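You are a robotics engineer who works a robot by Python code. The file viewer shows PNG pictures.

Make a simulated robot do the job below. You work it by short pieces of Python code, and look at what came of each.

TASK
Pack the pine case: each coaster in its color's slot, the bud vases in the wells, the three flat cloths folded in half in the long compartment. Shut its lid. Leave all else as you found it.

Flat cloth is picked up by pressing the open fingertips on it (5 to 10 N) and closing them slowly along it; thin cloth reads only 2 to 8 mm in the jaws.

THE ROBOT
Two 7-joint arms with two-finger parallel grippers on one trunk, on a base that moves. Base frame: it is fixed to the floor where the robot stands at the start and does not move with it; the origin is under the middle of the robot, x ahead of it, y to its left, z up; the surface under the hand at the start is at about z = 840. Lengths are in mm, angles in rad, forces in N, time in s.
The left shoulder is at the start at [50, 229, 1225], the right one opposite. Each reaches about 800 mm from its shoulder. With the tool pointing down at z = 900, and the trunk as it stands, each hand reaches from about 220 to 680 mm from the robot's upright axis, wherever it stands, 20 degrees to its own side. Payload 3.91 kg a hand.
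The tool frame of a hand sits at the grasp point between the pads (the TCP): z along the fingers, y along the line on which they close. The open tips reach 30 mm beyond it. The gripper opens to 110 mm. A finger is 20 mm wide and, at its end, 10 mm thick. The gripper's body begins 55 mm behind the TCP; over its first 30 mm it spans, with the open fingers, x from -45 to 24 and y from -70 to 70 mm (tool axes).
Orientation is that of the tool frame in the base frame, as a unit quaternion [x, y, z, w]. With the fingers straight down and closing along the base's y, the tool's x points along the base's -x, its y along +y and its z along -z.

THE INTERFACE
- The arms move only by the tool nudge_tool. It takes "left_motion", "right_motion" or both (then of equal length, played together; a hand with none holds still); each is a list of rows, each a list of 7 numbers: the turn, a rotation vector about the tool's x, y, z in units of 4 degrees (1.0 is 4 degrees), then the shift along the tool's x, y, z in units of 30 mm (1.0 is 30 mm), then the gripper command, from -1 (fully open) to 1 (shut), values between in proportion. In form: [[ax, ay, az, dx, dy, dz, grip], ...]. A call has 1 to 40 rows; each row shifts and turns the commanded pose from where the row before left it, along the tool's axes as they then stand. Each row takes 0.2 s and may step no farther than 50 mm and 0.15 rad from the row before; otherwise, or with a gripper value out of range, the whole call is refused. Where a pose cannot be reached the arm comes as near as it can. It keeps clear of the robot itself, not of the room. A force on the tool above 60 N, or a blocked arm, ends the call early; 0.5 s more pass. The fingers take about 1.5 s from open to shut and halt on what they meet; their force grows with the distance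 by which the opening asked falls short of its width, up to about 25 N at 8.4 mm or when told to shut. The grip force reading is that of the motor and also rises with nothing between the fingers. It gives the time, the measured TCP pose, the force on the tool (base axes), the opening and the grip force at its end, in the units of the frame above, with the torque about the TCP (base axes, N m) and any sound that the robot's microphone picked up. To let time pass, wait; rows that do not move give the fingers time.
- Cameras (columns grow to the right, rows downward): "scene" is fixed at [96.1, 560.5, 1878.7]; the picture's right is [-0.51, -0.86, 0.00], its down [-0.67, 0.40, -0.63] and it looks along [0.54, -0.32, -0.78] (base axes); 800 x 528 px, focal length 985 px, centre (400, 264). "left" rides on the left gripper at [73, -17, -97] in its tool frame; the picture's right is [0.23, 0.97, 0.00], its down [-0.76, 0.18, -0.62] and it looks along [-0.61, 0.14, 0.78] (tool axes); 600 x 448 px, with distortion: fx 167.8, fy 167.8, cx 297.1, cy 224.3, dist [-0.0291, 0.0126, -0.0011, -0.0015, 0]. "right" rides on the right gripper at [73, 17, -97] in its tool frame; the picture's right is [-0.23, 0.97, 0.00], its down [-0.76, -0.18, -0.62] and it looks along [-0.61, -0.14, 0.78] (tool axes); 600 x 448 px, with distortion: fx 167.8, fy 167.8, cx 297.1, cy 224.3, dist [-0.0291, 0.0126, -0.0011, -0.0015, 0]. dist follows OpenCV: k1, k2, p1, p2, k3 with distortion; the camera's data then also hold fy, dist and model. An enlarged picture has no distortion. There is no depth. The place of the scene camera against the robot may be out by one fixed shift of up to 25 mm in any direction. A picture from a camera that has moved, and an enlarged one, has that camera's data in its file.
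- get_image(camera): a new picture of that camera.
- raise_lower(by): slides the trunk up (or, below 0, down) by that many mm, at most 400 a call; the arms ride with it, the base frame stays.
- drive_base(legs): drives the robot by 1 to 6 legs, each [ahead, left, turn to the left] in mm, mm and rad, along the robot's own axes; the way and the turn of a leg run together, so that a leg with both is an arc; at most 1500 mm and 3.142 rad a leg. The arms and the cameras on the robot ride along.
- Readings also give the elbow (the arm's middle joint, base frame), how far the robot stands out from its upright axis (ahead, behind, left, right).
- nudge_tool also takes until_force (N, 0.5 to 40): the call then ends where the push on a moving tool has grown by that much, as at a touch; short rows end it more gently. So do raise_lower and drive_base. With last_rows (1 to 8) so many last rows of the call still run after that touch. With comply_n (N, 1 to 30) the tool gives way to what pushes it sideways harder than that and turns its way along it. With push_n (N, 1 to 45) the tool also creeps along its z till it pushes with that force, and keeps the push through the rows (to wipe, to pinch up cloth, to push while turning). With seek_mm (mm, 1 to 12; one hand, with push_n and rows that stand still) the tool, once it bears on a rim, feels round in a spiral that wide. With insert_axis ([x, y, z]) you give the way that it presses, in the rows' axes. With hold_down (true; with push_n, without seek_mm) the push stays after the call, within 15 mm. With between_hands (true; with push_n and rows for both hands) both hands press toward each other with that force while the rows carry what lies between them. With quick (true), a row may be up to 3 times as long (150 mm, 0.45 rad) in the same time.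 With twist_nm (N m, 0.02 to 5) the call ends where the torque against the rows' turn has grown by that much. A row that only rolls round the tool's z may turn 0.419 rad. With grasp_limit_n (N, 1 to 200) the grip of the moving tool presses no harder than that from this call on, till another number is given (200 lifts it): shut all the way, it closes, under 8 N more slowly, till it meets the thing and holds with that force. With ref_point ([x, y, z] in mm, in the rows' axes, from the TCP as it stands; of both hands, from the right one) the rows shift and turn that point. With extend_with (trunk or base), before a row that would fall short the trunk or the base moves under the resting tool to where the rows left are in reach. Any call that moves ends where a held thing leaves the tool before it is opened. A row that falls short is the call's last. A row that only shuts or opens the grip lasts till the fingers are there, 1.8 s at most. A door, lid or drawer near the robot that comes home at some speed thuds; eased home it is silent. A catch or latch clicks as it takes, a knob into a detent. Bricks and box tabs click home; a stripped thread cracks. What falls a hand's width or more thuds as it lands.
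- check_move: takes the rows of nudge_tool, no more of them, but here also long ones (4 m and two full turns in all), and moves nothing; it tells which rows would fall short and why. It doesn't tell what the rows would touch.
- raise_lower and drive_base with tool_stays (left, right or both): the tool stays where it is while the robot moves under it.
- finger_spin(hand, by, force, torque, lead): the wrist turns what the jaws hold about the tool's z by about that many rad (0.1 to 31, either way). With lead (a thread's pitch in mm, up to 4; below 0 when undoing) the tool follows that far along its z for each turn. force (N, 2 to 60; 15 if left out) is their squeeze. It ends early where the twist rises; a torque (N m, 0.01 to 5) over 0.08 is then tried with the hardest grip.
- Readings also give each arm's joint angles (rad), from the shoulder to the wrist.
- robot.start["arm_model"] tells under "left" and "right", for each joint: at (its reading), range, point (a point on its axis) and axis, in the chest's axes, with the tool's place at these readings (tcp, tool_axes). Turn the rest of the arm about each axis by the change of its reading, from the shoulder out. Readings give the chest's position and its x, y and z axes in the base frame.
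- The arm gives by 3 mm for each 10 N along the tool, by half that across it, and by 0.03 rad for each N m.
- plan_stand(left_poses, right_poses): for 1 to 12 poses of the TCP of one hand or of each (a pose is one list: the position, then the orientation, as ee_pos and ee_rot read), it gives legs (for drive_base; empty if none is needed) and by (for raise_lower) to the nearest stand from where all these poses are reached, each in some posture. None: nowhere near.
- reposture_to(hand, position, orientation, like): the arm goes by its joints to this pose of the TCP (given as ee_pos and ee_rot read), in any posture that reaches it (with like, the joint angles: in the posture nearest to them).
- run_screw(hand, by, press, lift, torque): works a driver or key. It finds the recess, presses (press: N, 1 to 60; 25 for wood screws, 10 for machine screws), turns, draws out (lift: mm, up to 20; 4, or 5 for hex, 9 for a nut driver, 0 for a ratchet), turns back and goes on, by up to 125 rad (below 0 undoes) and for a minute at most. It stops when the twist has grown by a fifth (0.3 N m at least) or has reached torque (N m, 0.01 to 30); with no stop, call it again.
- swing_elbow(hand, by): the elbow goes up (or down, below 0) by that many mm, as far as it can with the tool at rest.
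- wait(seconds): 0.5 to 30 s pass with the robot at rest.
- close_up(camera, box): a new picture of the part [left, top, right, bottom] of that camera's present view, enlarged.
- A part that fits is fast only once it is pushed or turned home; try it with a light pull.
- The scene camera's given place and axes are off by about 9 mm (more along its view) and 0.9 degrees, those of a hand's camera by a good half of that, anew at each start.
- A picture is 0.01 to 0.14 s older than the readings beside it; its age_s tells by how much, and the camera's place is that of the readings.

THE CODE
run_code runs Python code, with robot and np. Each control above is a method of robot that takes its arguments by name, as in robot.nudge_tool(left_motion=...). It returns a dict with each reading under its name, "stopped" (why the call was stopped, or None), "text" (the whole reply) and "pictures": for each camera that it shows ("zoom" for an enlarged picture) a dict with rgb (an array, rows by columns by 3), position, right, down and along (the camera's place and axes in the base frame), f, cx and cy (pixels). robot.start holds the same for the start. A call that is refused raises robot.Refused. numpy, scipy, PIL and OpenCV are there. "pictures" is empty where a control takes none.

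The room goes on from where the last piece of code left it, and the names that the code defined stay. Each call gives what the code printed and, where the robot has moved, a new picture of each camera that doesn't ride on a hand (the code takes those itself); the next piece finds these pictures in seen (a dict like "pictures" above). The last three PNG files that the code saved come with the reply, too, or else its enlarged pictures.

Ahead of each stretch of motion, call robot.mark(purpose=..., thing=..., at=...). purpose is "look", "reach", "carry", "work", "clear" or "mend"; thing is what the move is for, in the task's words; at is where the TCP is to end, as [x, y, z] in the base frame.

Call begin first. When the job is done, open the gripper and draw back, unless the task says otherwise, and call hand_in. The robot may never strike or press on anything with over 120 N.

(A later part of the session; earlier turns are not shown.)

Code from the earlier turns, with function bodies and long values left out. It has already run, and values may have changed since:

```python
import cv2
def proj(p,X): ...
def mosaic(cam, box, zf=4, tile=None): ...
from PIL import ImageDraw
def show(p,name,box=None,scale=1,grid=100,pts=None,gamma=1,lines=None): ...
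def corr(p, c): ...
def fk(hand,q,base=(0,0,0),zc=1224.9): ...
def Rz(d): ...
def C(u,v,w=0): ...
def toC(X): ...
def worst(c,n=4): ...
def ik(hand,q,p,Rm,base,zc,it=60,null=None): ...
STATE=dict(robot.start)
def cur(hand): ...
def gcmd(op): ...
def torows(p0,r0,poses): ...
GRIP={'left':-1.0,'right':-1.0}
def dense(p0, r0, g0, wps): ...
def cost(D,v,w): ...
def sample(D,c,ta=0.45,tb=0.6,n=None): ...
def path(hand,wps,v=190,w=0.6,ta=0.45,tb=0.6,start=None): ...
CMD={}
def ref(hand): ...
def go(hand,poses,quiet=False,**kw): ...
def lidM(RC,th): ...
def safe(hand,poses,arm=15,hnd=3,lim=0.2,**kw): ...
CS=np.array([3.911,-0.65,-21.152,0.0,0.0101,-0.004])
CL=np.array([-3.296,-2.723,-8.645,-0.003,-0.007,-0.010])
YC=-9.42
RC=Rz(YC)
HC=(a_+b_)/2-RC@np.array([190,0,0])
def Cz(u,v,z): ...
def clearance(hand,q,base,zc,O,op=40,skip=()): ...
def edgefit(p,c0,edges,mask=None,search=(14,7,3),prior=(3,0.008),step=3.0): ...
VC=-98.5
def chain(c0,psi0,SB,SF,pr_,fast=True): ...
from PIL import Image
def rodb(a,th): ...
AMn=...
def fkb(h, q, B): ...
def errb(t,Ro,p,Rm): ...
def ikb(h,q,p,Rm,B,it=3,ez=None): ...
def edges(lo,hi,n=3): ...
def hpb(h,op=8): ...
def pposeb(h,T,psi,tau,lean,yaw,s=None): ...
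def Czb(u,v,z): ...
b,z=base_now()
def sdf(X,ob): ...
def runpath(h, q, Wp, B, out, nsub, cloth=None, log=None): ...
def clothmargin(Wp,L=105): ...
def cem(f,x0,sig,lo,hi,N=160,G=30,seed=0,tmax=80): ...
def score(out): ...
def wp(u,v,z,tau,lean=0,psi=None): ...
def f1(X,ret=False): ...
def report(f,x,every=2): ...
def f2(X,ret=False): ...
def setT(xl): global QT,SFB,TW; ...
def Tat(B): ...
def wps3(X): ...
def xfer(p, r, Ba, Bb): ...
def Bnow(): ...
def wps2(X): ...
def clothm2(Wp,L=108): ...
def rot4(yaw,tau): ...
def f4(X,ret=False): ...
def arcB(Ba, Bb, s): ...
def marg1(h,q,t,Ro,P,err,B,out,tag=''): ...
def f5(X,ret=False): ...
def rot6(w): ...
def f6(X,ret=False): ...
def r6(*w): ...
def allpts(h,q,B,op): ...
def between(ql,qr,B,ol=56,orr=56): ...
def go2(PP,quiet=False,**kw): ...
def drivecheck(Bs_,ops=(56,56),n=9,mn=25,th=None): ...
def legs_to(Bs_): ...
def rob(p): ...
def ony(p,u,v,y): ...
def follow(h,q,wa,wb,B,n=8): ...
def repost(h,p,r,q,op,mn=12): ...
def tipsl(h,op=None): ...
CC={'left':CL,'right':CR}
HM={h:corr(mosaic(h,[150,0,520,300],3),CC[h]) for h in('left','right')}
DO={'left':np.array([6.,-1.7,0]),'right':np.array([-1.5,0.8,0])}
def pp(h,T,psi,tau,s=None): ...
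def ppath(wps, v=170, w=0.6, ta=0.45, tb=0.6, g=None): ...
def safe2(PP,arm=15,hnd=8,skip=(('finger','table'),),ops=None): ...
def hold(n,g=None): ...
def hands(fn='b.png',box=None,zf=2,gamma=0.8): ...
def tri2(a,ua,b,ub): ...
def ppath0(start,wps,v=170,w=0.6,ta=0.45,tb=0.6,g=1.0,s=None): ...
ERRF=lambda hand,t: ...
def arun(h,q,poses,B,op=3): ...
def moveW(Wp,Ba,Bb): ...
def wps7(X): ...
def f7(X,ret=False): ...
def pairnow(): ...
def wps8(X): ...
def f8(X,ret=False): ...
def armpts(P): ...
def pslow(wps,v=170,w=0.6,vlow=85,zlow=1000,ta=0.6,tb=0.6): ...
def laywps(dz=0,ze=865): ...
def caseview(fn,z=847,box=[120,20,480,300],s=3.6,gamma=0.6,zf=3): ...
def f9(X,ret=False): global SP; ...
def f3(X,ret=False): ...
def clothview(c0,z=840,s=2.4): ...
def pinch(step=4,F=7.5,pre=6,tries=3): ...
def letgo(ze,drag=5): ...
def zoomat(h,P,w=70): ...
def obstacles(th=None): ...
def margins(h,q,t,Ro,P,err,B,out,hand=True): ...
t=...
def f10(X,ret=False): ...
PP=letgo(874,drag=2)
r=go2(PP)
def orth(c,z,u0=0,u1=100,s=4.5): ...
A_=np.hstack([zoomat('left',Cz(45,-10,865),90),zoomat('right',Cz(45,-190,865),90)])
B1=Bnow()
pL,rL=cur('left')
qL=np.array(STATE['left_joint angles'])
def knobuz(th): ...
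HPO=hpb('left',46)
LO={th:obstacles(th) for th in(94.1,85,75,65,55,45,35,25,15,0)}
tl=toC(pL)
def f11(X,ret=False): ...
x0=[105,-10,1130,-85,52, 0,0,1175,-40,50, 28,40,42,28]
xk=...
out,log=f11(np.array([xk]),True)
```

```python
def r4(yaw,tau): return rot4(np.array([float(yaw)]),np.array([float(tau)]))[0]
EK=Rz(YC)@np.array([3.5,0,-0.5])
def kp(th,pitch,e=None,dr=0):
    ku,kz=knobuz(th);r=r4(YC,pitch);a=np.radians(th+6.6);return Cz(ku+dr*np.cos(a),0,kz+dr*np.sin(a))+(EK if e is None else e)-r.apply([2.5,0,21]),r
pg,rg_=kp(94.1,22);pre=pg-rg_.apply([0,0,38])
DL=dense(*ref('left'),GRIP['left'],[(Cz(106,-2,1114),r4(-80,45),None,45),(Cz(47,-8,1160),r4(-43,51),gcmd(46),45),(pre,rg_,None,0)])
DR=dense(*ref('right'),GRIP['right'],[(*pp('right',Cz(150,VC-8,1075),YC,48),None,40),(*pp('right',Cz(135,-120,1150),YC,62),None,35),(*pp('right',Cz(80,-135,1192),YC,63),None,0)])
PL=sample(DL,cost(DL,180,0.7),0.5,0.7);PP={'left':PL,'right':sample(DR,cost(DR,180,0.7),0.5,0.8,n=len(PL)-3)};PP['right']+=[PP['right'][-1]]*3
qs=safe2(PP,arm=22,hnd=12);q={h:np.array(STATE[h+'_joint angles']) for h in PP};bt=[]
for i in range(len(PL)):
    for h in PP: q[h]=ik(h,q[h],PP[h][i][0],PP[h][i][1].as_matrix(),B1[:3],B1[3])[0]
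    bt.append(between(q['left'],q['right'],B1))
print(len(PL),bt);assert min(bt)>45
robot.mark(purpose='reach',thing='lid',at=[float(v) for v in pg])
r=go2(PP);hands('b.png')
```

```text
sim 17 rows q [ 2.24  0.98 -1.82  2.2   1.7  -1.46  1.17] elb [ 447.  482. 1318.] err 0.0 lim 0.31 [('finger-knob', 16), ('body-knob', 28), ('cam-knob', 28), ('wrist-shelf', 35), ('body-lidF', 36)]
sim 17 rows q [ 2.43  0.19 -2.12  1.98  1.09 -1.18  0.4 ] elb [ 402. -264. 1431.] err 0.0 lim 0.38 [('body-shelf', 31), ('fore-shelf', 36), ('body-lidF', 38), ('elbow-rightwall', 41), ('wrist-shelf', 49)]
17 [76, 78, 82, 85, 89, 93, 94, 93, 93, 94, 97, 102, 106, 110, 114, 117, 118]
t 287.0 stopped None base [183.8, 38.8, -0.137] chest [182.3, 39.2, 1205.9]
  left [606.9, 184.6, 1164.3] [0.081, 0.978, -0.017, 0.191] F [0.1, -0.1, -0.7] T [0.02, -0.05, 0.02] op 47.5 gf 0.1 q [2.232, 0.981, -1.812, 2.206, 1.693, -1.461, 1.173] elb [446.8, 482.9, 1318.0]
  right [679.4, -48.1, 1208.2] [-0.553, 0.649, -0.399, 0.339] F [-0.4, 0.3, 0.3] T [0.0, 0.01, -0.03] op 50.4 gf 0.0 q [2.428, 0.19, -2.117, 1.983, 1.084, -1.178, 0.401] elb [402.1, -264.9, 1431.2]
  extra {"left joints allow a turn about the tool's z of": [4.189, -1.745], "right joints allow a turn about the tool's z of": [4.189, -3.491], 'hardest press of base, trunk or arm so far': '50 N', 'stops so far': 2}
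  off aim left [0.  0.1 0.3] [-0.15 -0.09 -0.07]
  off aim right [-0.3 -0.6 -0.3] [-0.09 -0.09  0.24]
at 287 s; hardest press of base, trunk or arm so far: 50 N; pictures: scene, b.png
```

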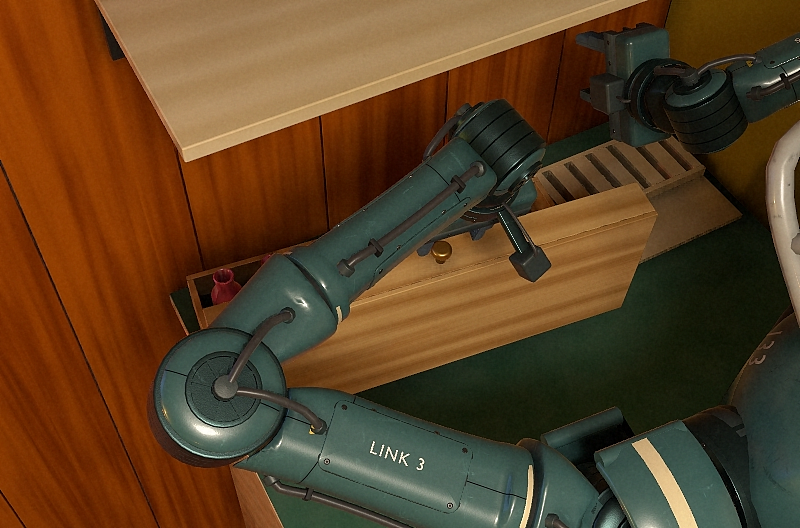

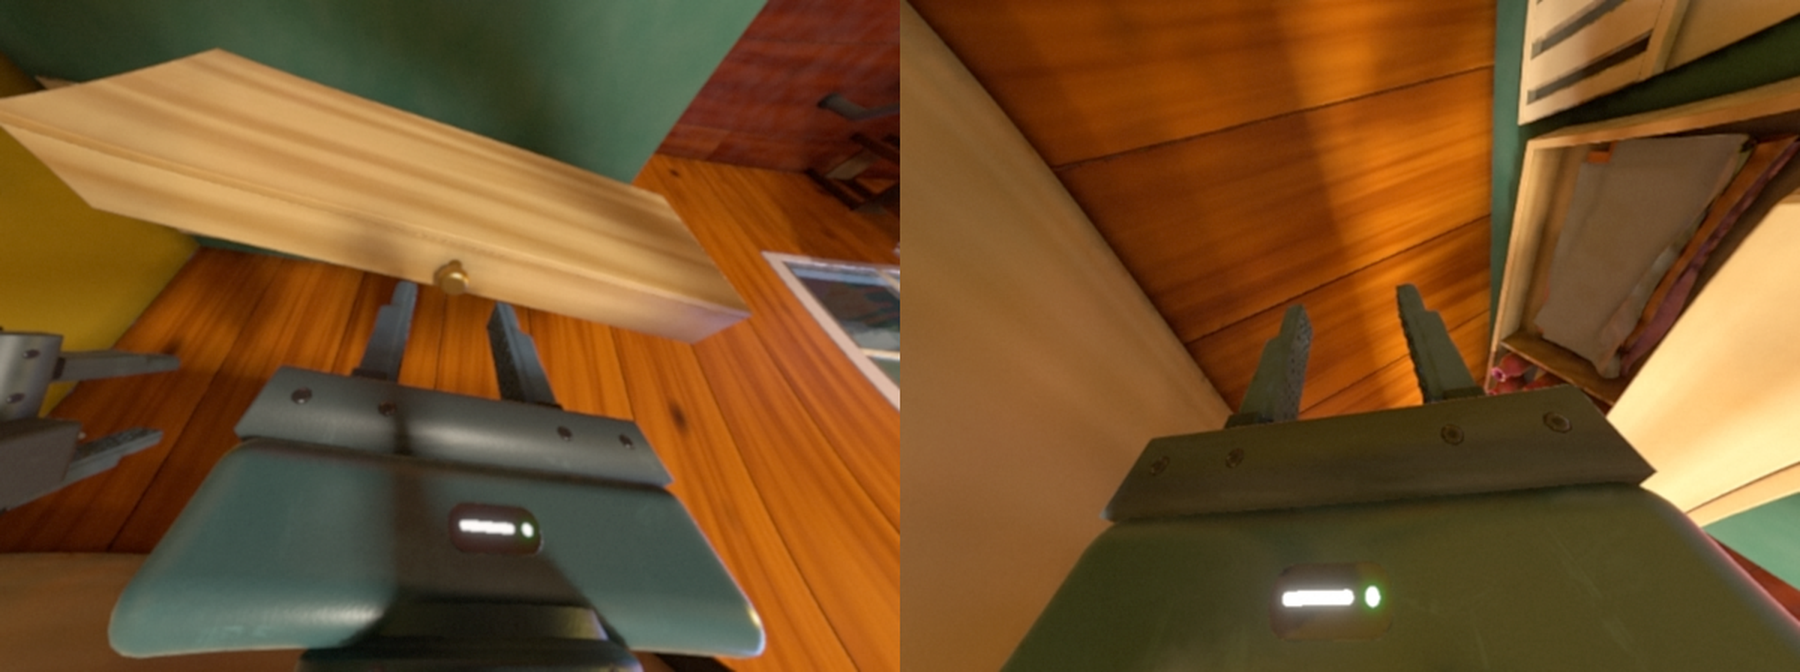

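```python
pm=mosaic('left',[0,10,540,260],2)
def lidpt(a,v,w,th=94.1): return C(-1.5,0,0)+lidM(RC,th)@np.array([a,v,w],float)
E_=[(lidpt(1.5,-250,49),lidpt(1.5,250,49)),(lidpt(1.5,-250,49),lidpt(191.5,-250,49)),(lidpt(1.5,250,49),lidpt(191.5,250,49)),(lidpt(191.5,-250,49),lidpt(191.5,-250,0)),(lidpt(191.5,250,49),lidpt(191.5,250,0)),(lidpt(191.5,-250,0),lidpt(191.5,-60,0)),(lidpt(191.5,60,0),lidpt(191.5,250,0))]
x=edgefit(pm,CL,E_,prior=(5,0.006));c0_=corr(pm,CL);c1_=corr(pm,CL+x);print(x.round(3))
A0=np.stack([c0_['right'],c0_['down'],c0_['along']],1);A1=np.stack([c1_['right'],c1_['down'],c1_['along']],1)
def t2told(P): return c0_['position']+A0@A1.T@(np.array(P)-c1_['position'])
Kt=lidpt(211.5,0,24.5);print('knob told-true (uvz)',(Rz(-YC)@(t2told(Kt)-Kt)).round(1),'hinge',(Rz(-YC)@(t2told(C(-1.5,0,0))-C(-1.5,0,0))).round(1))
an=np.linspace(0,2*np.pi,30);ring=[np.array([lidpt(a,10.75*np.cos(t),24.5+10.75*np.sin(t)) for t in an]) for a in(211.5,)]
show(c1_,'a.png',scale=1.4,lines=[np.linspace(a,b,10) for a,b in E_]+ring)
pz=robot.close_up(camera='left',box=[250,150,350,225])['pictures']['zoom'];show(corr(pz,CL+x),'b.png',scale=1.5,lines=ring,pts=[Kt,lidpt(191.5,0,24.5)])
```

```text
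edgefit n 446 median px 0.01
[-0.851 -4.915 -2.732 -0.002  0.008 -0.002]
knob told-true (uvz) [4.6 0.7 2.6] hinge [ 4.4 -0.2  2.6]
at 287 s; hardest press of base, trunk or arm so far: 50 N; pictures: a.png, b.png
```

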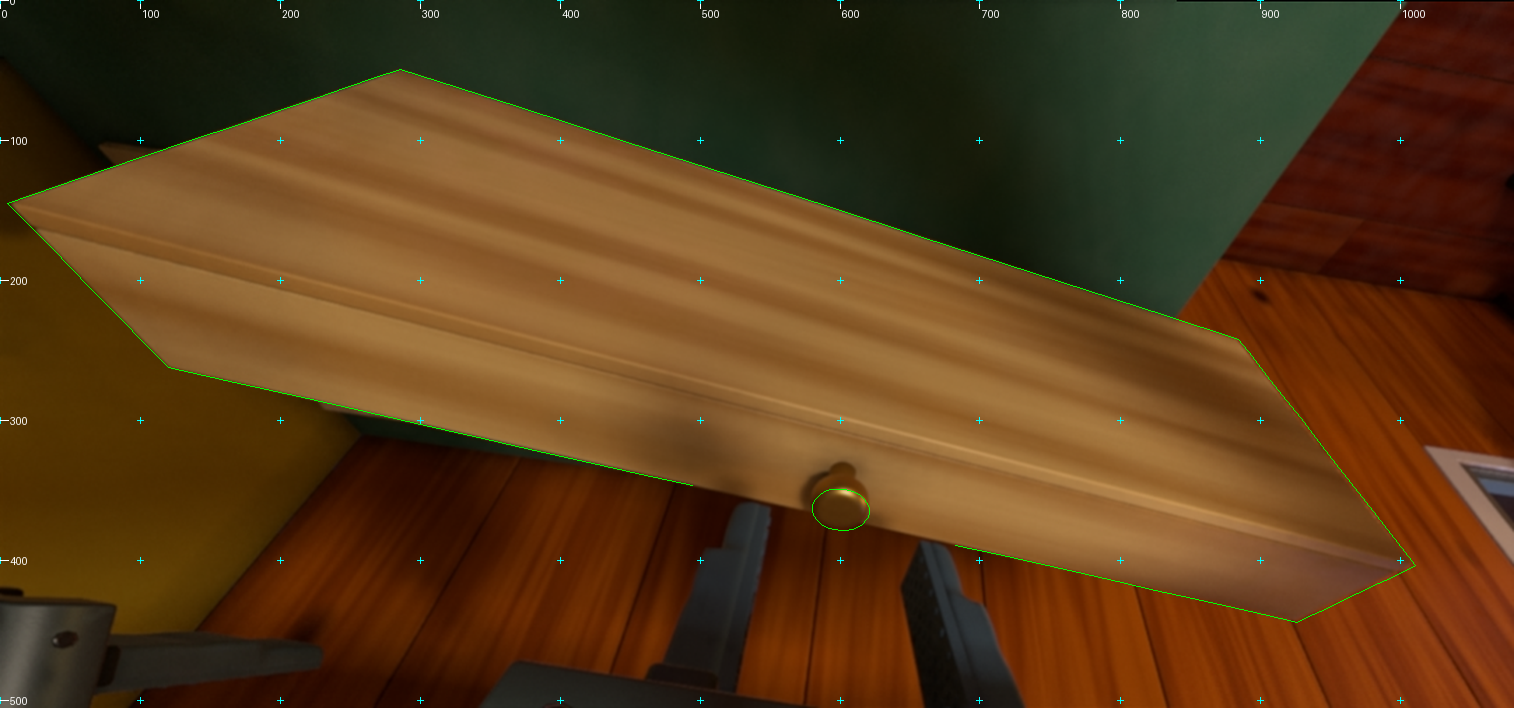

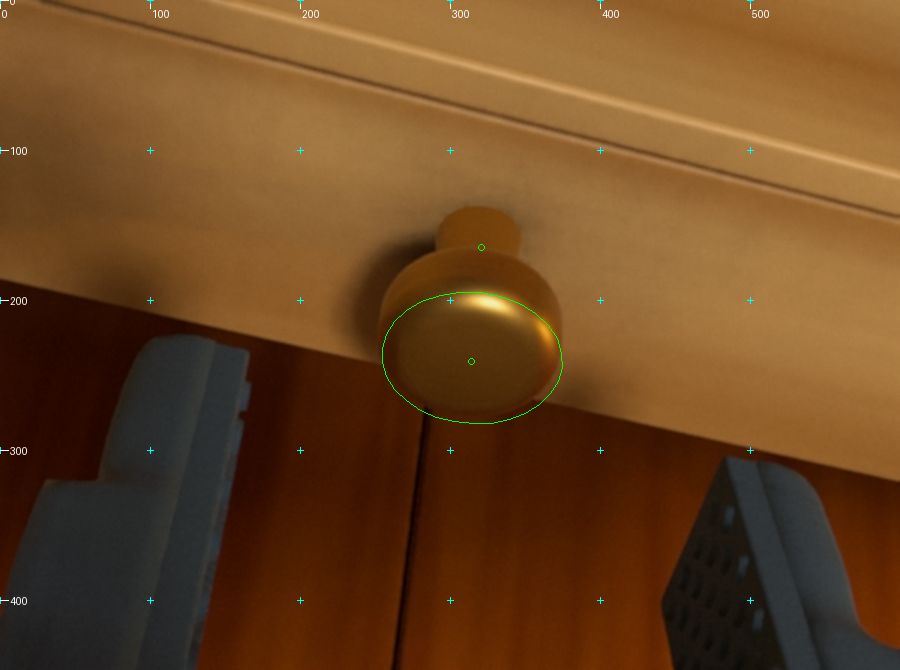

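```python
psn=mosaic('scene',[200,160,680,440],2)
E2=[(lidpt(1.5,-250,49),lidpt(1.5,100,49)),(lidpt(1.5,-250,49),lidpt(191.5,-250,49)),(lidpt(191.5,-250,49),lidpt(191.5,-250,0)),(lidpt(191.5,-250,0),lidpt(191.5,-120,0))]
xs=edgefit(psn,CS,E2,prior=(2,0.002));print(xs.round(3))
zk=robot.close_up(camera='scene',box=[400,226,480,279])['pictures']['zoom'];ck=corr(zk,CS+xs)
rings=[np.array([lidpt(a,10.75*np.cos(t),25+10.75*np.sin(t)) for t in an]) for a in(207,)]
show(ck,'a.png',scale=1.5,lines=rings+[np.linspace(lidpt(191.5,-40,w),lidpt(191.5,40,w),5) for w in(0,49)],pts=[lidpt(207,0,25),lidpt(191.5,0,25)],gamma=0.6)
show(corr(pz,CL+x),'b.png',scale=1.5,lines=rings,pts=[lidpt(207,0,25),lidpt(191.5,0,25)],gamma=0.6)
```

```text
edgefit n 237 median px 0.02
[-0.047 -0.33  -0.632 -0.    -0.    -0.   ]
at 287 s; hardest press of base, trunk or arm so far: 50 N; pictures: a.png, b.png
```

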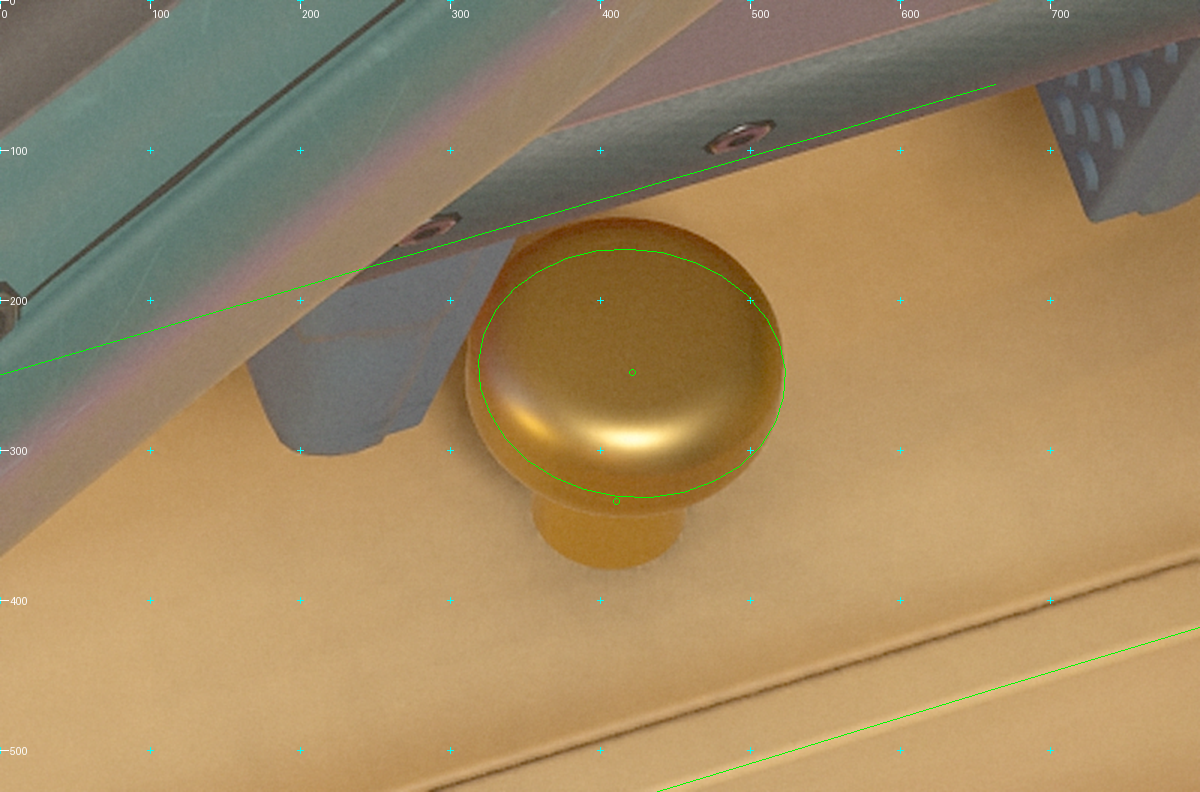

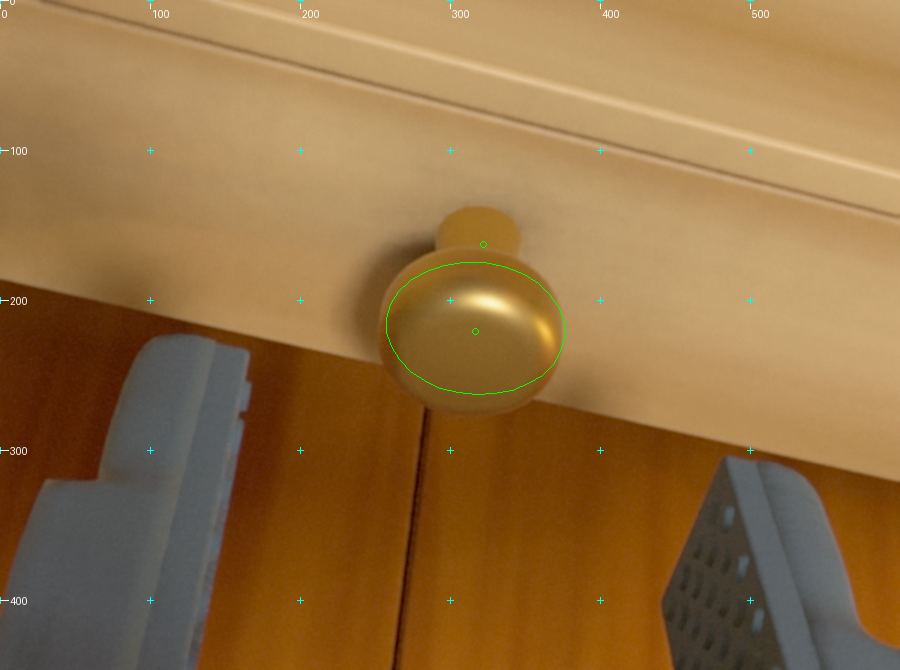

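```python
def kp(th,pitch,dr=0):
    a=np.radians(th);ku,kz=-1.5+207.3*np.cos(a)-24.8*np.sin(a),HC[2]+207.3*np.sin(a)+24.8*np.cos(a);r=r4(YC,pitch);b=np.radians(th+6.8);s=np.clip(th/94.1,0,1)
    e=np.array([4.6,0.2,2.6])*s+np.array([3.8,0.0,0.8])*(1-s)
    return Cz(ku+dr*np.cos(b),0,kz+dr*np.sin(b))+Rz(YC)@e-r.apply([4.5,0,22.5]),r
pg,rg_=kp(94.1,22);print(toC(pg).round(1),rg_.inv().apply(pg-cur('left')[0]).round(1))
PL=path('left',[(pg+(ref('left')[0]-pg)*0.4,rg_,gcmd(36),10),(pg,rg_,gcmd(32),0)],v=70,start=(*ref('left'),GRIP['left']))
safe('left',PL,arm=25,hnd=2,skip={('finger','knob')})
robot.mark(purpose='reach',thing='lid',at=[float(v) for v in pg])
r=go('left',PL+[(pg,rg_,1.0)]*2)
pz=robot.close_up(camera='left',box=[230,150,380,262])['pictures']['zoom'];show(pz,'b.png',scale=1.5,gamma=0.6)
```

```text
[-40.7   0.2 230.1] [-2.5  0.1 38.2]
sim 6 rows q [ 2.16  0.97 -1.87  2.2   1.59 -1.39  1.18] elb [ 458.  479. 1307.] err 0.0 lim 0.31 [('finger-lidF', 9), ('finger-lid', 22), ('wrist-shelf', 33), ('fore-shelf', 41), ('body-shelf', 49)]
t 289.1 stopped None base [183.8, 38.8, -0.137] chest [182.3, 39.6, 1205.9]
  left [623.1, 182.4, 1129.4] [0.08, 0.978, -0.016, 0.19] F [0.7, 2.2, -0.3] T [0.04, -0.06, 0.01] op 21.2 gf 25.0 q [2.145, 0.97, -1.854, 2.197, 1.588, -1.396, 1.185] elb [459.0, 479.0, 1305.0]
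  extra {'left_mean force': [0.59, 2.09, -0.14], 'right_mean force': [-0.45, 0.41, 0.29], "left joints allow a turn about the tool's z of": [4.189, -1.745], 'hardest press of base, trunk or arm so far': '50 N', 'stops so far': 2}
  off aim [-0.2  0.4 -0.4] [-0.05  0.02  0.06]
at 289 s; hardest press of base, trunk or arm so far: 50 N; pictures: scene, b.png
```

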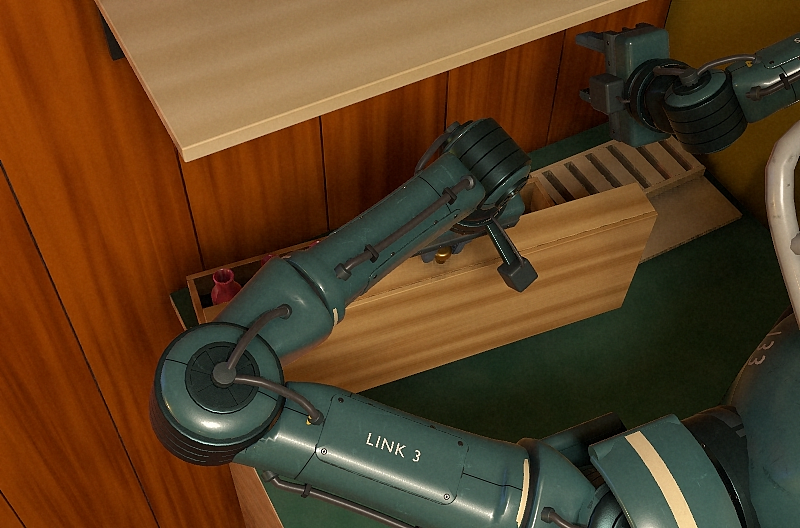

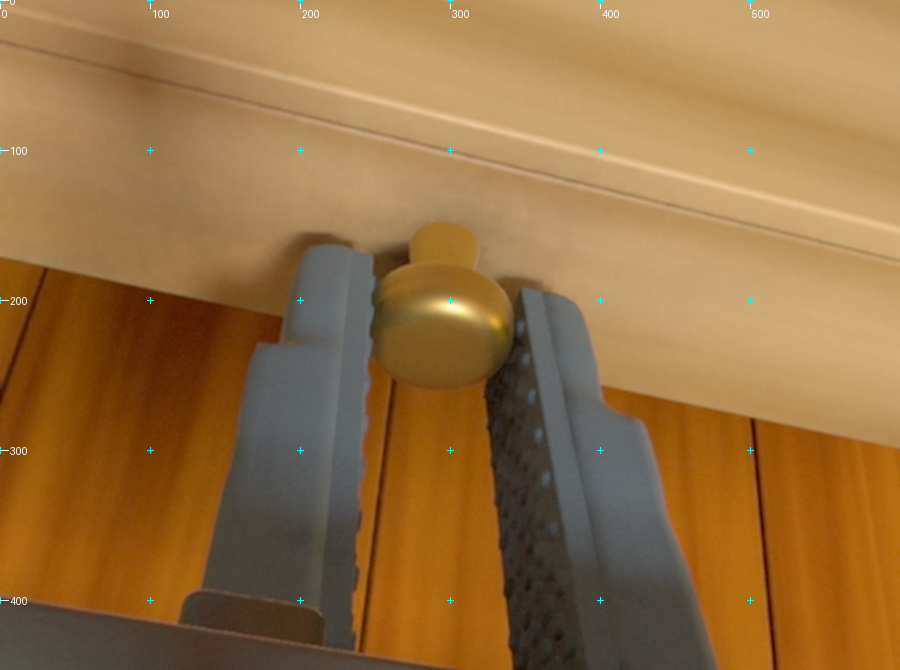

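```python
from scipy.interpolate import PchipInterpolator
pit=PchipInterpolator([-3,0,25,55,72,85,94.1],[12.5,13,22,40,40,31,22]);DV=Rz(YC)@np.array([0,0.5,0])
def arcrows(t0,t1,rate=26,ta=0.6,tb=0.7,dr=lambda th:-0.4,off=lambda th:0):
    n=int(np.ceil((abs(t1-t0)/rate+(ta+tb)/2)/0.2));tt=np.linspace(0,n*.2,400);vel=np.minimum(1,np.minimum(tt/ta,(tt[-1]-tt)/tb)+0.02);ss=np.r_[0,np.cumsum((vel[1:]+vel[:-1])/2)];ss/=ss[-1]
    ths=t0+(t1-t0)*np.interp(np.arange(1,n+1)*.2,tt,ss);out=[]
    for th in ths: p,r=kp(th,float(pit(th)),dr(th));out.append((p+DV+off(th),r,1.0))
    return ths,out
ths,PL=arcrows(94.1,48);ths2,PL2=arcrows(48,2.5,tb=1.1)
def arcsafe(ths,PL,q=None):
    q=np.array(STATE['left_joint angles']) if q is None else q;W={};B=Bnow();qr=np.array(STATE['right_joint angles']);bt=1e9;E=0
    for th,(p,r,g) in zip(ths,PL):
        q,ep,er=ik('left',q,p,r.as_matrix(),B[:3],B[3]);O=obstacles(th);E=max(E,ep);bt=min(bt,between(q,qr,B,21,50))
        for k,v in clearance('left',q,B[:3],B[3],O,21,{('finger','knob')}).items(): W[k]=min(W.get(k,1e9),v)
        for k,v in clearance('right',qr,B[:3],B[3],O,50).items(): kk=('R'+k[0],k[1]);W[kk]=min(W.get(kk,1e9),v)
    print(len(PL),q.round(2),fk('left',q,B[:3],B[3])[2][3].round(),'between',bt,worst(W,7));assert min(v for k,v in W.items() if k[0]!='finger')>22 and min(W.values())>2 and bt>45 and E<1
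    return q
q=arcsafe(ths,PL);arcsafe(ths2,PL2,q)
t=robot.check_move(left_motion=torows(*ref('left'),PL+PL2))['text'];assert t.startswith('every'),t
robot.mark(purpose='work',thing='lid',at=[float(v) for v in kp(0,13)[0]])
r=go('left',PL);F=np.array(STATE['left_wrist_force']);Fu=Rz(-YC)@F;b=np.radians(48+6.8);print('radial',Fu[0]*np.cos(b)+Fu[2]*np.sin(b),'tang',-Fu[0]*np.sin(b)+Fu[2]*np.cos(b),'v',Fu[1])
pz=robot.close_up(camera='left',box=[230,150,380,262])['pictures']['zoom'];show(pz,'b.png',scale=1.5,gamma=0.6)
```

```text
13 [ 1.94  0.79 -1.93  1.82  1.2  -1.07  1.15] [ 509.  434. 1283.] between 118 [('finger-lidF', 8), ('finger-lid', 16), ('Rbody-shelf', 32), ('wrist-shelf', 34), ('Relbow-rightwall', 41), ('fore-shelf', 42), ('Rupper-rightwall', 51)]
13 [ 1.58  0.33 -1.88  0.83  1.68 -1.14  0.48] [ 571.  300. 1203.] between 129 [('finger-lidF', 9), ('finger-lid', 9), ('body-backwall', 21), ('finger-items', 28), ('finger-caseF', 29), ('Rbody-shelf', 32), ('finger-backwall', 34)]
Traceback (most recent call last):
  File "code160", line 17, in <module>
    q=arcsafe(ths,PL);arcsafe(ths2,PL2,q)
                      ~~~~~~~^^^^^^^^^^^^
  File "code160", line 15, in arcsafe
    print(len(PL),q.round(2),fk('left',q,B[:3],B[3])[2][3].round(),'between',bt,worst(W,7));assert min(v for k,v in W.items() if k[0]!='finger')>22 and min(W.values())>2 and bt>45 and E<1
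                                                                                                   ^^^^^^^^^^^^^^^^^^^^^^^^^^^^^^^^^^^^^^^^^^^^^^^^^^^^^^^^^^^^^^^^^^^^^^^^^^^^^^^^^^^^^^^^
AssertionError
at 289 s; hardest press of base, trunk or arm so far: 50 N; pictures: none, as the robot has not moved
```

```python
t=robot.check_move(left_motion=torows(*ref('left'),PL+PL2))['text'];assert t.startswith('every'),t
robot.mark(purpose='work',thing='lid',at=[float(v) for v in kp(0,13)[0]])
def frad(th):
    Fu=Rz(-YC)@np.array(STATE['left_wrist_force']);b=np.radians(th+6.8);print('radial',round(Fu[0]*np.cos(b)+Fu[2]*np.sin(b),1),'tang',round(-Fu[0]*np.sin(b)+Fu[2]*np.cos(b),1),'v',round(Fu[1],1))
r=go('left',PL);frad(48)
pz=robot.close_up(camera='left',box=[230,150,380,262])['pictures']['zoom'];show(pz,'b.png',scale=1.5,gamma=0.6)
show(corr(mosaic('scene',[150,120,720,460],2),CS+xs),'a.png',scale=1.3,lines=[np.array([lidpt(a,v,w,48) for a,v,w in((1.5,-250,49),(191.5,-250,49),(191.5,250,49),(1.5,250,49),(1.5,-250,49))]),np.array([Cz(0,250,839),Cz(190,250,839),Cz(190,250,900),Cz(0,250,900),Cz(0,250,839),Cz(0,-250,839)])])
```

```text
t 292.0 stopped None base [183.8, 38.8, -0.137] chest [182.6, 39.6, 1205.0]
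  left [774.4, 157.9, 1091.6] [0.077, 0.942, -0.027, 0.325] F [0.3, 2.5, -2.7] T [-0.06, -0.05, -0.02] op 21.2 gf 25.2 q [1.948, 0.785, -1.941, 1.822, 1.199, -1.07, 1.147] elb [508.0, 433.9, 1284.0]
  extra {"left joints allow a turn about the tool's z of": [4.189, -1.92], 'hardest press of base, trunk or arm so far': '50 N', 'stops so far': 2}
  off aim [-0.   0.6 -0.6] [-0.05  0.01  0.06]
radial -2.3 tang -1.5 v 2.5
at 292 s; hardest press of base, trunk or arm so far: 50 N; pictures: scene, b.png, a.png
```

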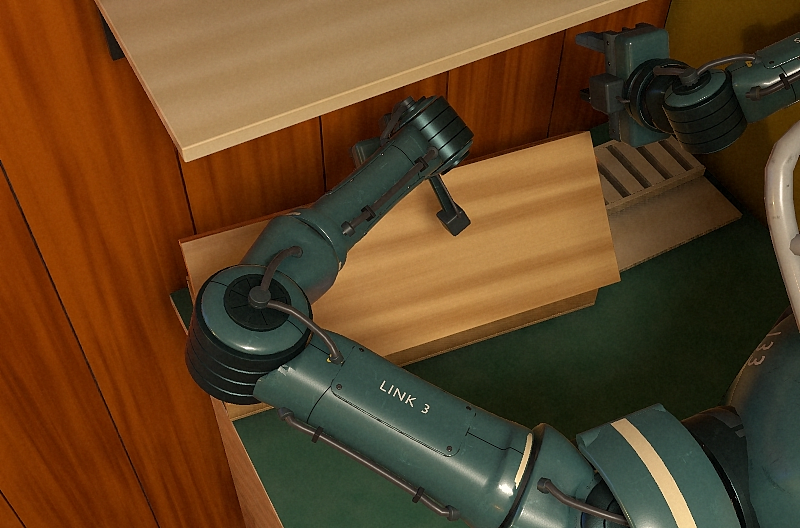

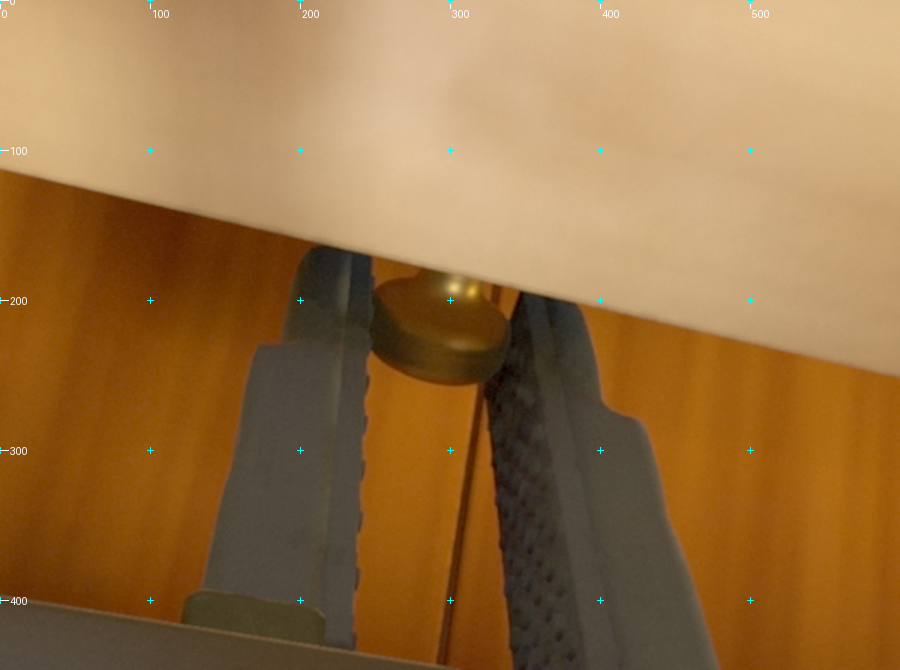

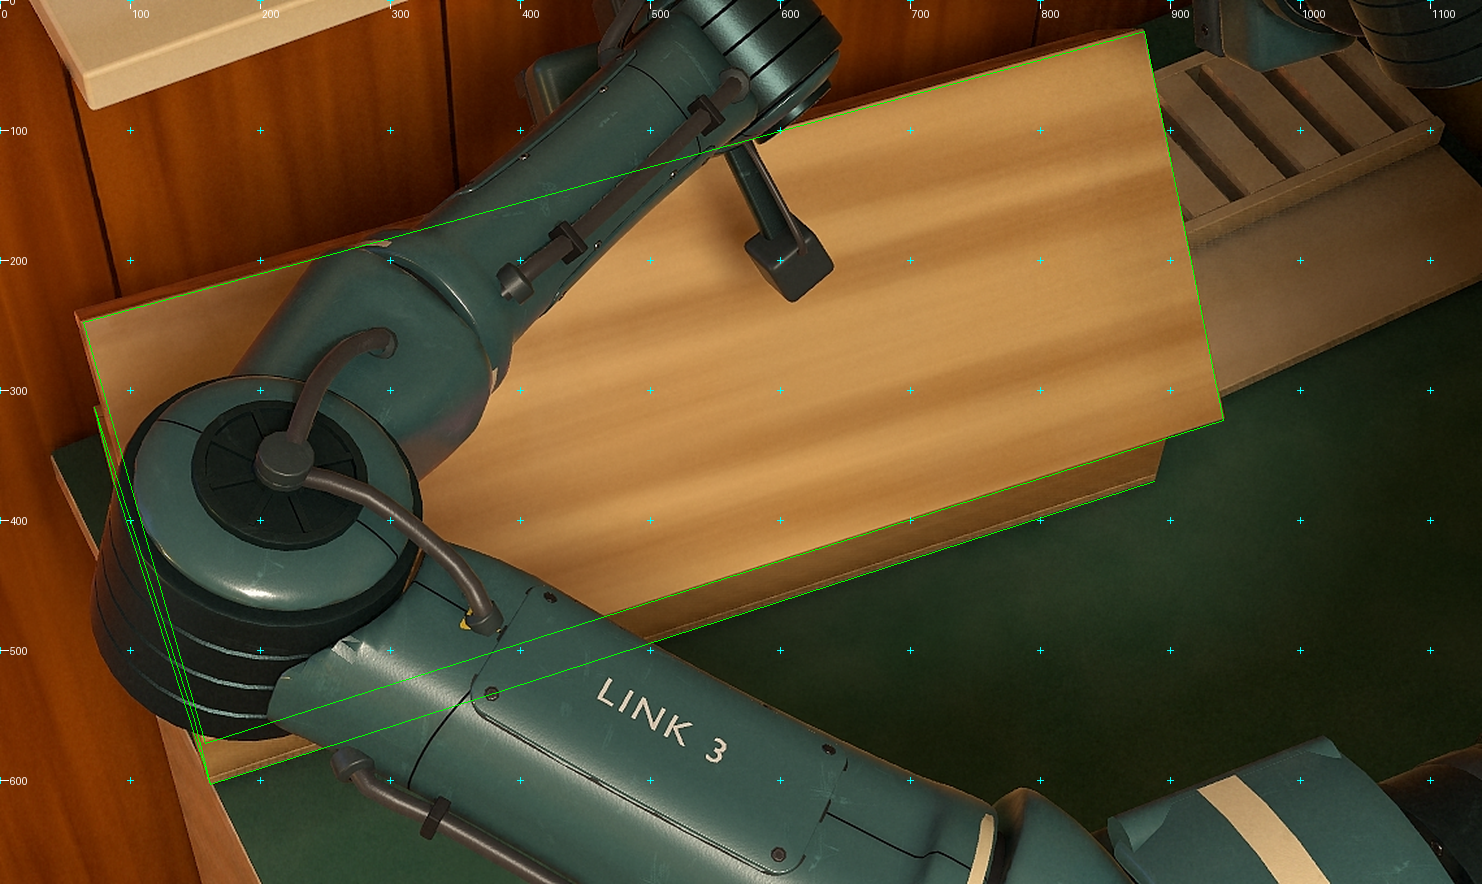

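```python
DV=Rz(YC)@np.array([0,1.1,0])
ths2,PL2=arcrows(48,2.0,tb=1.1,dr=lambda th:-0.8)
r=go('left',PL2);frad(2);assert r['stopped'] is None
PL3=[(kp(th,float(pit(th)),-0.8)[0]+DV,kp(th,float(pit(th)))[1],1.0) for th in np.arange(1.6,-1.7,-0.4)]
r=go('left',PL3,until_force=4);frad(0);p,ro=cur('left');print('knob',toC(p+ro.apply([4.5,0,22.5])).round(1));print([l for l in r['text'].split('\n') if 'sound' in l or 'heard' in l or 'mic' in l])
show(corr(mosaic('scene',[150,120,720,460],2),CS+xs),'a.png',scale=1.3,lines=[np.array([lidpt(a,v,w,0) for a,v,w in((1.5,-250,49),(191.5,-250,49),(191.5,250,49),(1.5,250,49),(1.5,-250,49))]),np.array([Cz(0,250,839),Cz(0,-250,839)])])
```

```text
t 294.9 stopped None base [183.7, 38.8, -0.137] chest [182.3, 39.6, 1205.5]
  left [866.5, 143.7, 953.8] [0.081, 0.99, -0.009, 0.115] F [-1.8, 4.8, -2.4] T [0.04, 0.02, 0.01] op 21.2 gf 24.9 q [1.581, 0.33, -1.895, 0.824, 1.691, -1.138, 0.475] elb [571.0, 299.8, 1202.0]
  extra {"left joints allow a turn about the tool's z of": [3.491, -2.443], 'hardest press of base, trunk or arm so far': '50 N', 'stops so far': 2}
  off aim [-1.3  1.3 -1.6] [0.08 0.19 0.07]
radial -2.9 tang -2.0 v 4.4
t 296.6 stopped stopped in row 6 (left hand): the force on the tool changed by as much as was asked; the commanded pose now lies on the row's line, as far along as the tool got base [183.8, 38.8, -0.137] chest [182.0, 39.4, 1205.6]
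  left [867.5, 143.5, 949.6] [0.081, 0.991, -0.007, 0.109] F [-3.5, 2.8, 0.2] T [0.08, 0.09, 0.02] op 21.2 gf 24.9 q [1.567, 0.314, -1.888, 0.787, 1.695, -1.148, 0.454] elb [571.9, 294.9, 1198.1]
  extra {"left joints allow a turn about the tool's z of": [3.316, -2.618], 'hardest press of base, trunk or arm so far': '50 N', 'stops so far': 2, 'stopped in row 6 (left hand)': "the force on the tool changed by as much as was asked; the commanded pose now lies on the row's line, as far along as the tool got"}
  off aim [-2.1  1.4  7.2] [0.24 0.14 0.1 ]
radial -3.9 tang 0.7 v 2.2
knob [207.    2.3  27. ]
[]
at 297 s; hardest press of base, trunk or arm so far: 50 N; pictures: scene, a.png
```

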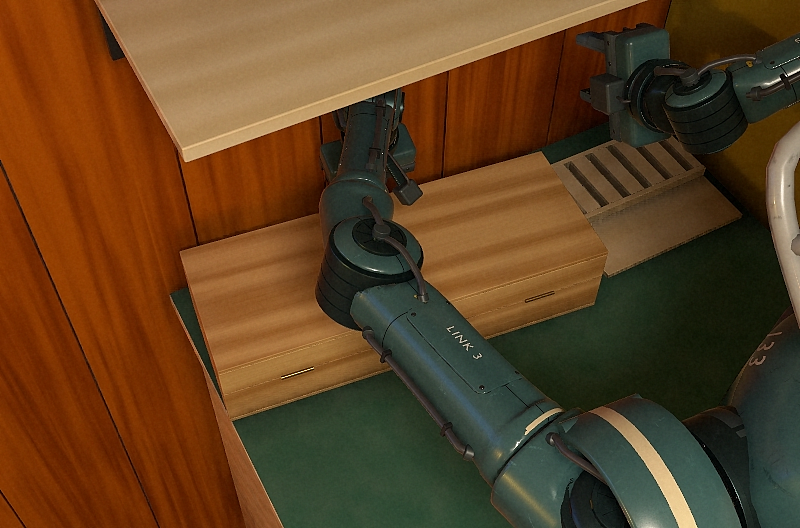

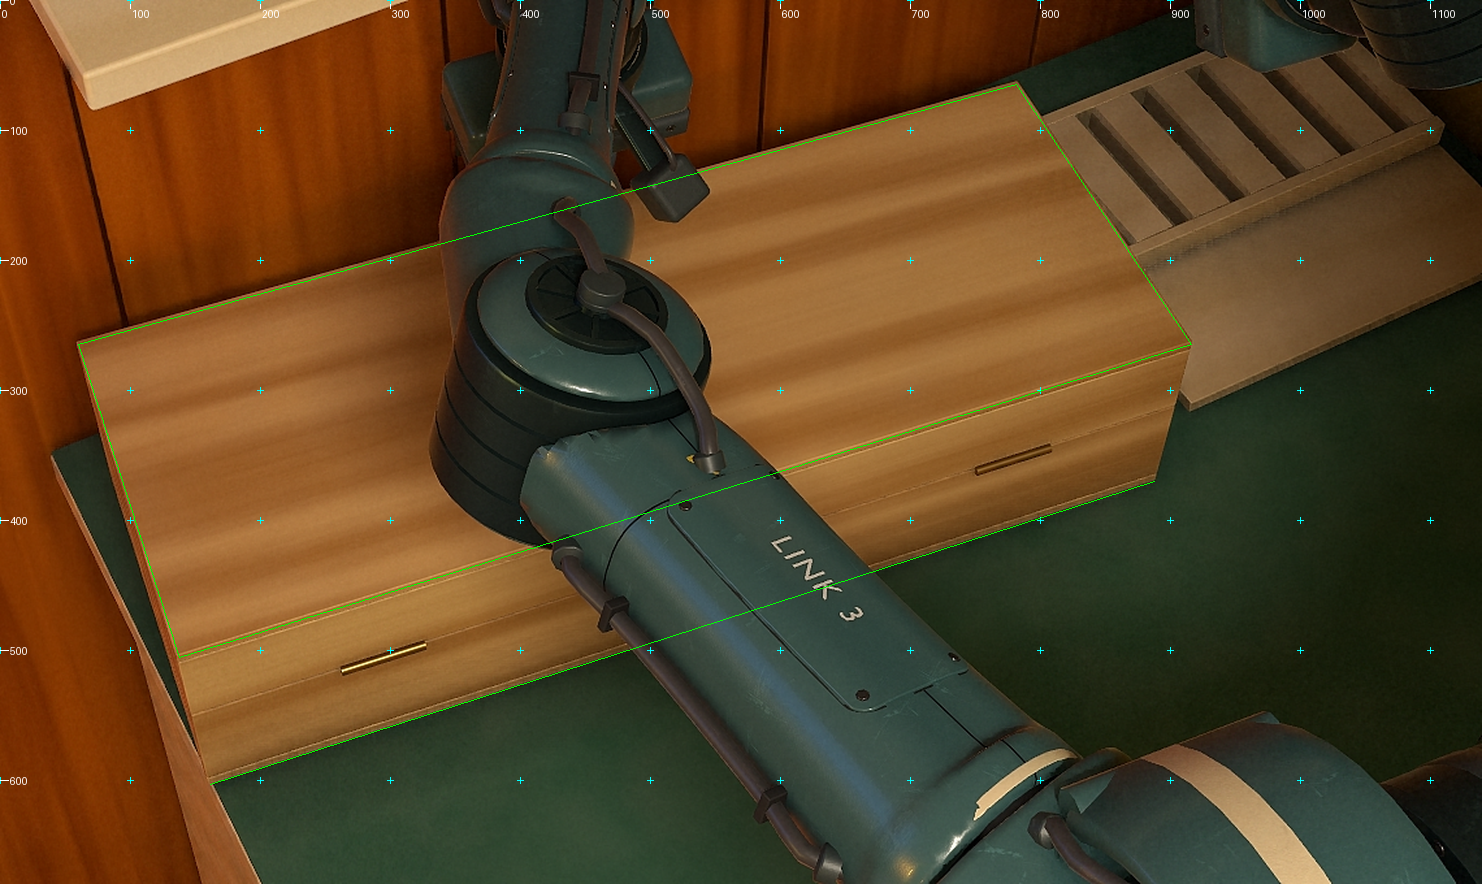

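```python
LID=0.0;ITEMS={};CMD['left']=None
p,ro=cur('left');GRIP['left']=gcmd(42)
DL=dense(p,ro,gcmd(42),[(p-ro.apply([0,0,60]),ro,gcmd(50),30),(Cz(10,10,1095),r4(YC,28),-1.0,0)])
PL=sample(DL,cost(DL,190,0.6),0.5,0.7)
DR=dense(*ref('right'),GRIP['right'],[(*pp('right',Cz(0,-140,1100),YC,42),-1.0,0)])
PP={'left':PL,'right':sample(DR,cost(DR,180,0.7),0.6,0.8,n=len(PL))}
qs=safe2(PP,arm=25,hnd=3,skip=[('finger','knob')]);print(between(qs['left'],qs['right'],Bnow(),110,110));assert between(qs['left'],qs['right'],Bnow(),110,110)>45
robot.mark(purpose='clear',thing='lid',at=[float(v) for v in PL[-1][0]])
go('left',[(p,ro,gcmd(42))],quiet=True);CMD['left']=(p,ro)
r=go2(PP);print(r['text'][-120:]);hands('b.png')
ps=corr(mosaic('scene',[150,100,780,470],2),CS+xs);show(ps,'a.png',scale=1.25,grid=0)
```

```text
sim 10 rows q [ 2.06  0.95 -1.95  2.11  1.38 -1.24  1.17] elb [ 471.  474. 1292.] err 0.0 lim 0.4 [('finger-lid', 5), ('finger-lidF', 5), ('body-backwall', 22), ('finger-caseF', 28), ('finger-div', 30)]
sim 10 rows q [ 2.35  0.21 -2.06  2.11  1.36 -1.16  0.38] elb [ 417. -274. 1414.] err 0.1 lim 0.41 [('elbow-rightwall', 32), ('body-shelf', 33), ('upper-rightwall', 42), ('fore-rightwall', 42), ('wrist-shelf', 67)]
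127
t 300.3 stopped None base [183.8, 38.8, -0.137] chest [182.4, 39.2, 1205.4]
  left [674.9, 183.1, 1092.7] [0.079, 0.966, -0.024, 0.246] F [0.1, 0.1, -0.7] T [0.01, -0.05, 0.0] op 108.0 gf 0.1 q [2.044, 0.958, -1.932, 2.124, 1.356, -1.239, 1.183] elb [470.0, 476.0, 1287.2]
  right [606.6, -41.4, 1124.8] [-0.605, 0.71, -0.275, 0.231] F [-0.1, 0.3, 0.6] T [0.0, 0.05, -0.02] op 108.7 gf 0.0 q [2.344, 0.218, -2.056, 2.11, 1.354, -1.162, 0.372] elb [417.0, -275.0, 1412.8]
  extra {"left joints allow a turn about the tool's z of": [4.189, -1.745], "right joints allow a turn about the tool's z of": [2.967, -3.316], 'hardest press of base, trunk or arm so far': '50 N', 'stops so far': 2}
  off aim left [-0.  -0.3 -2.3] [-0.52 -0.53 -0.04]
  off aim right [ 0.1 -1.  -0.4] [-0.29 -0.07  0.19]
 -0.1369, 0.0], [0.1369, 0.9906, 0.0], [0.0, 0.0, 1.0]]
hardest press of base, trunk or arm so far: 50 N
stops so far: 2
at 300 s; hardest press of base, trunk or arm so far: 50 N; pictures: scene, b.png, a.png
```

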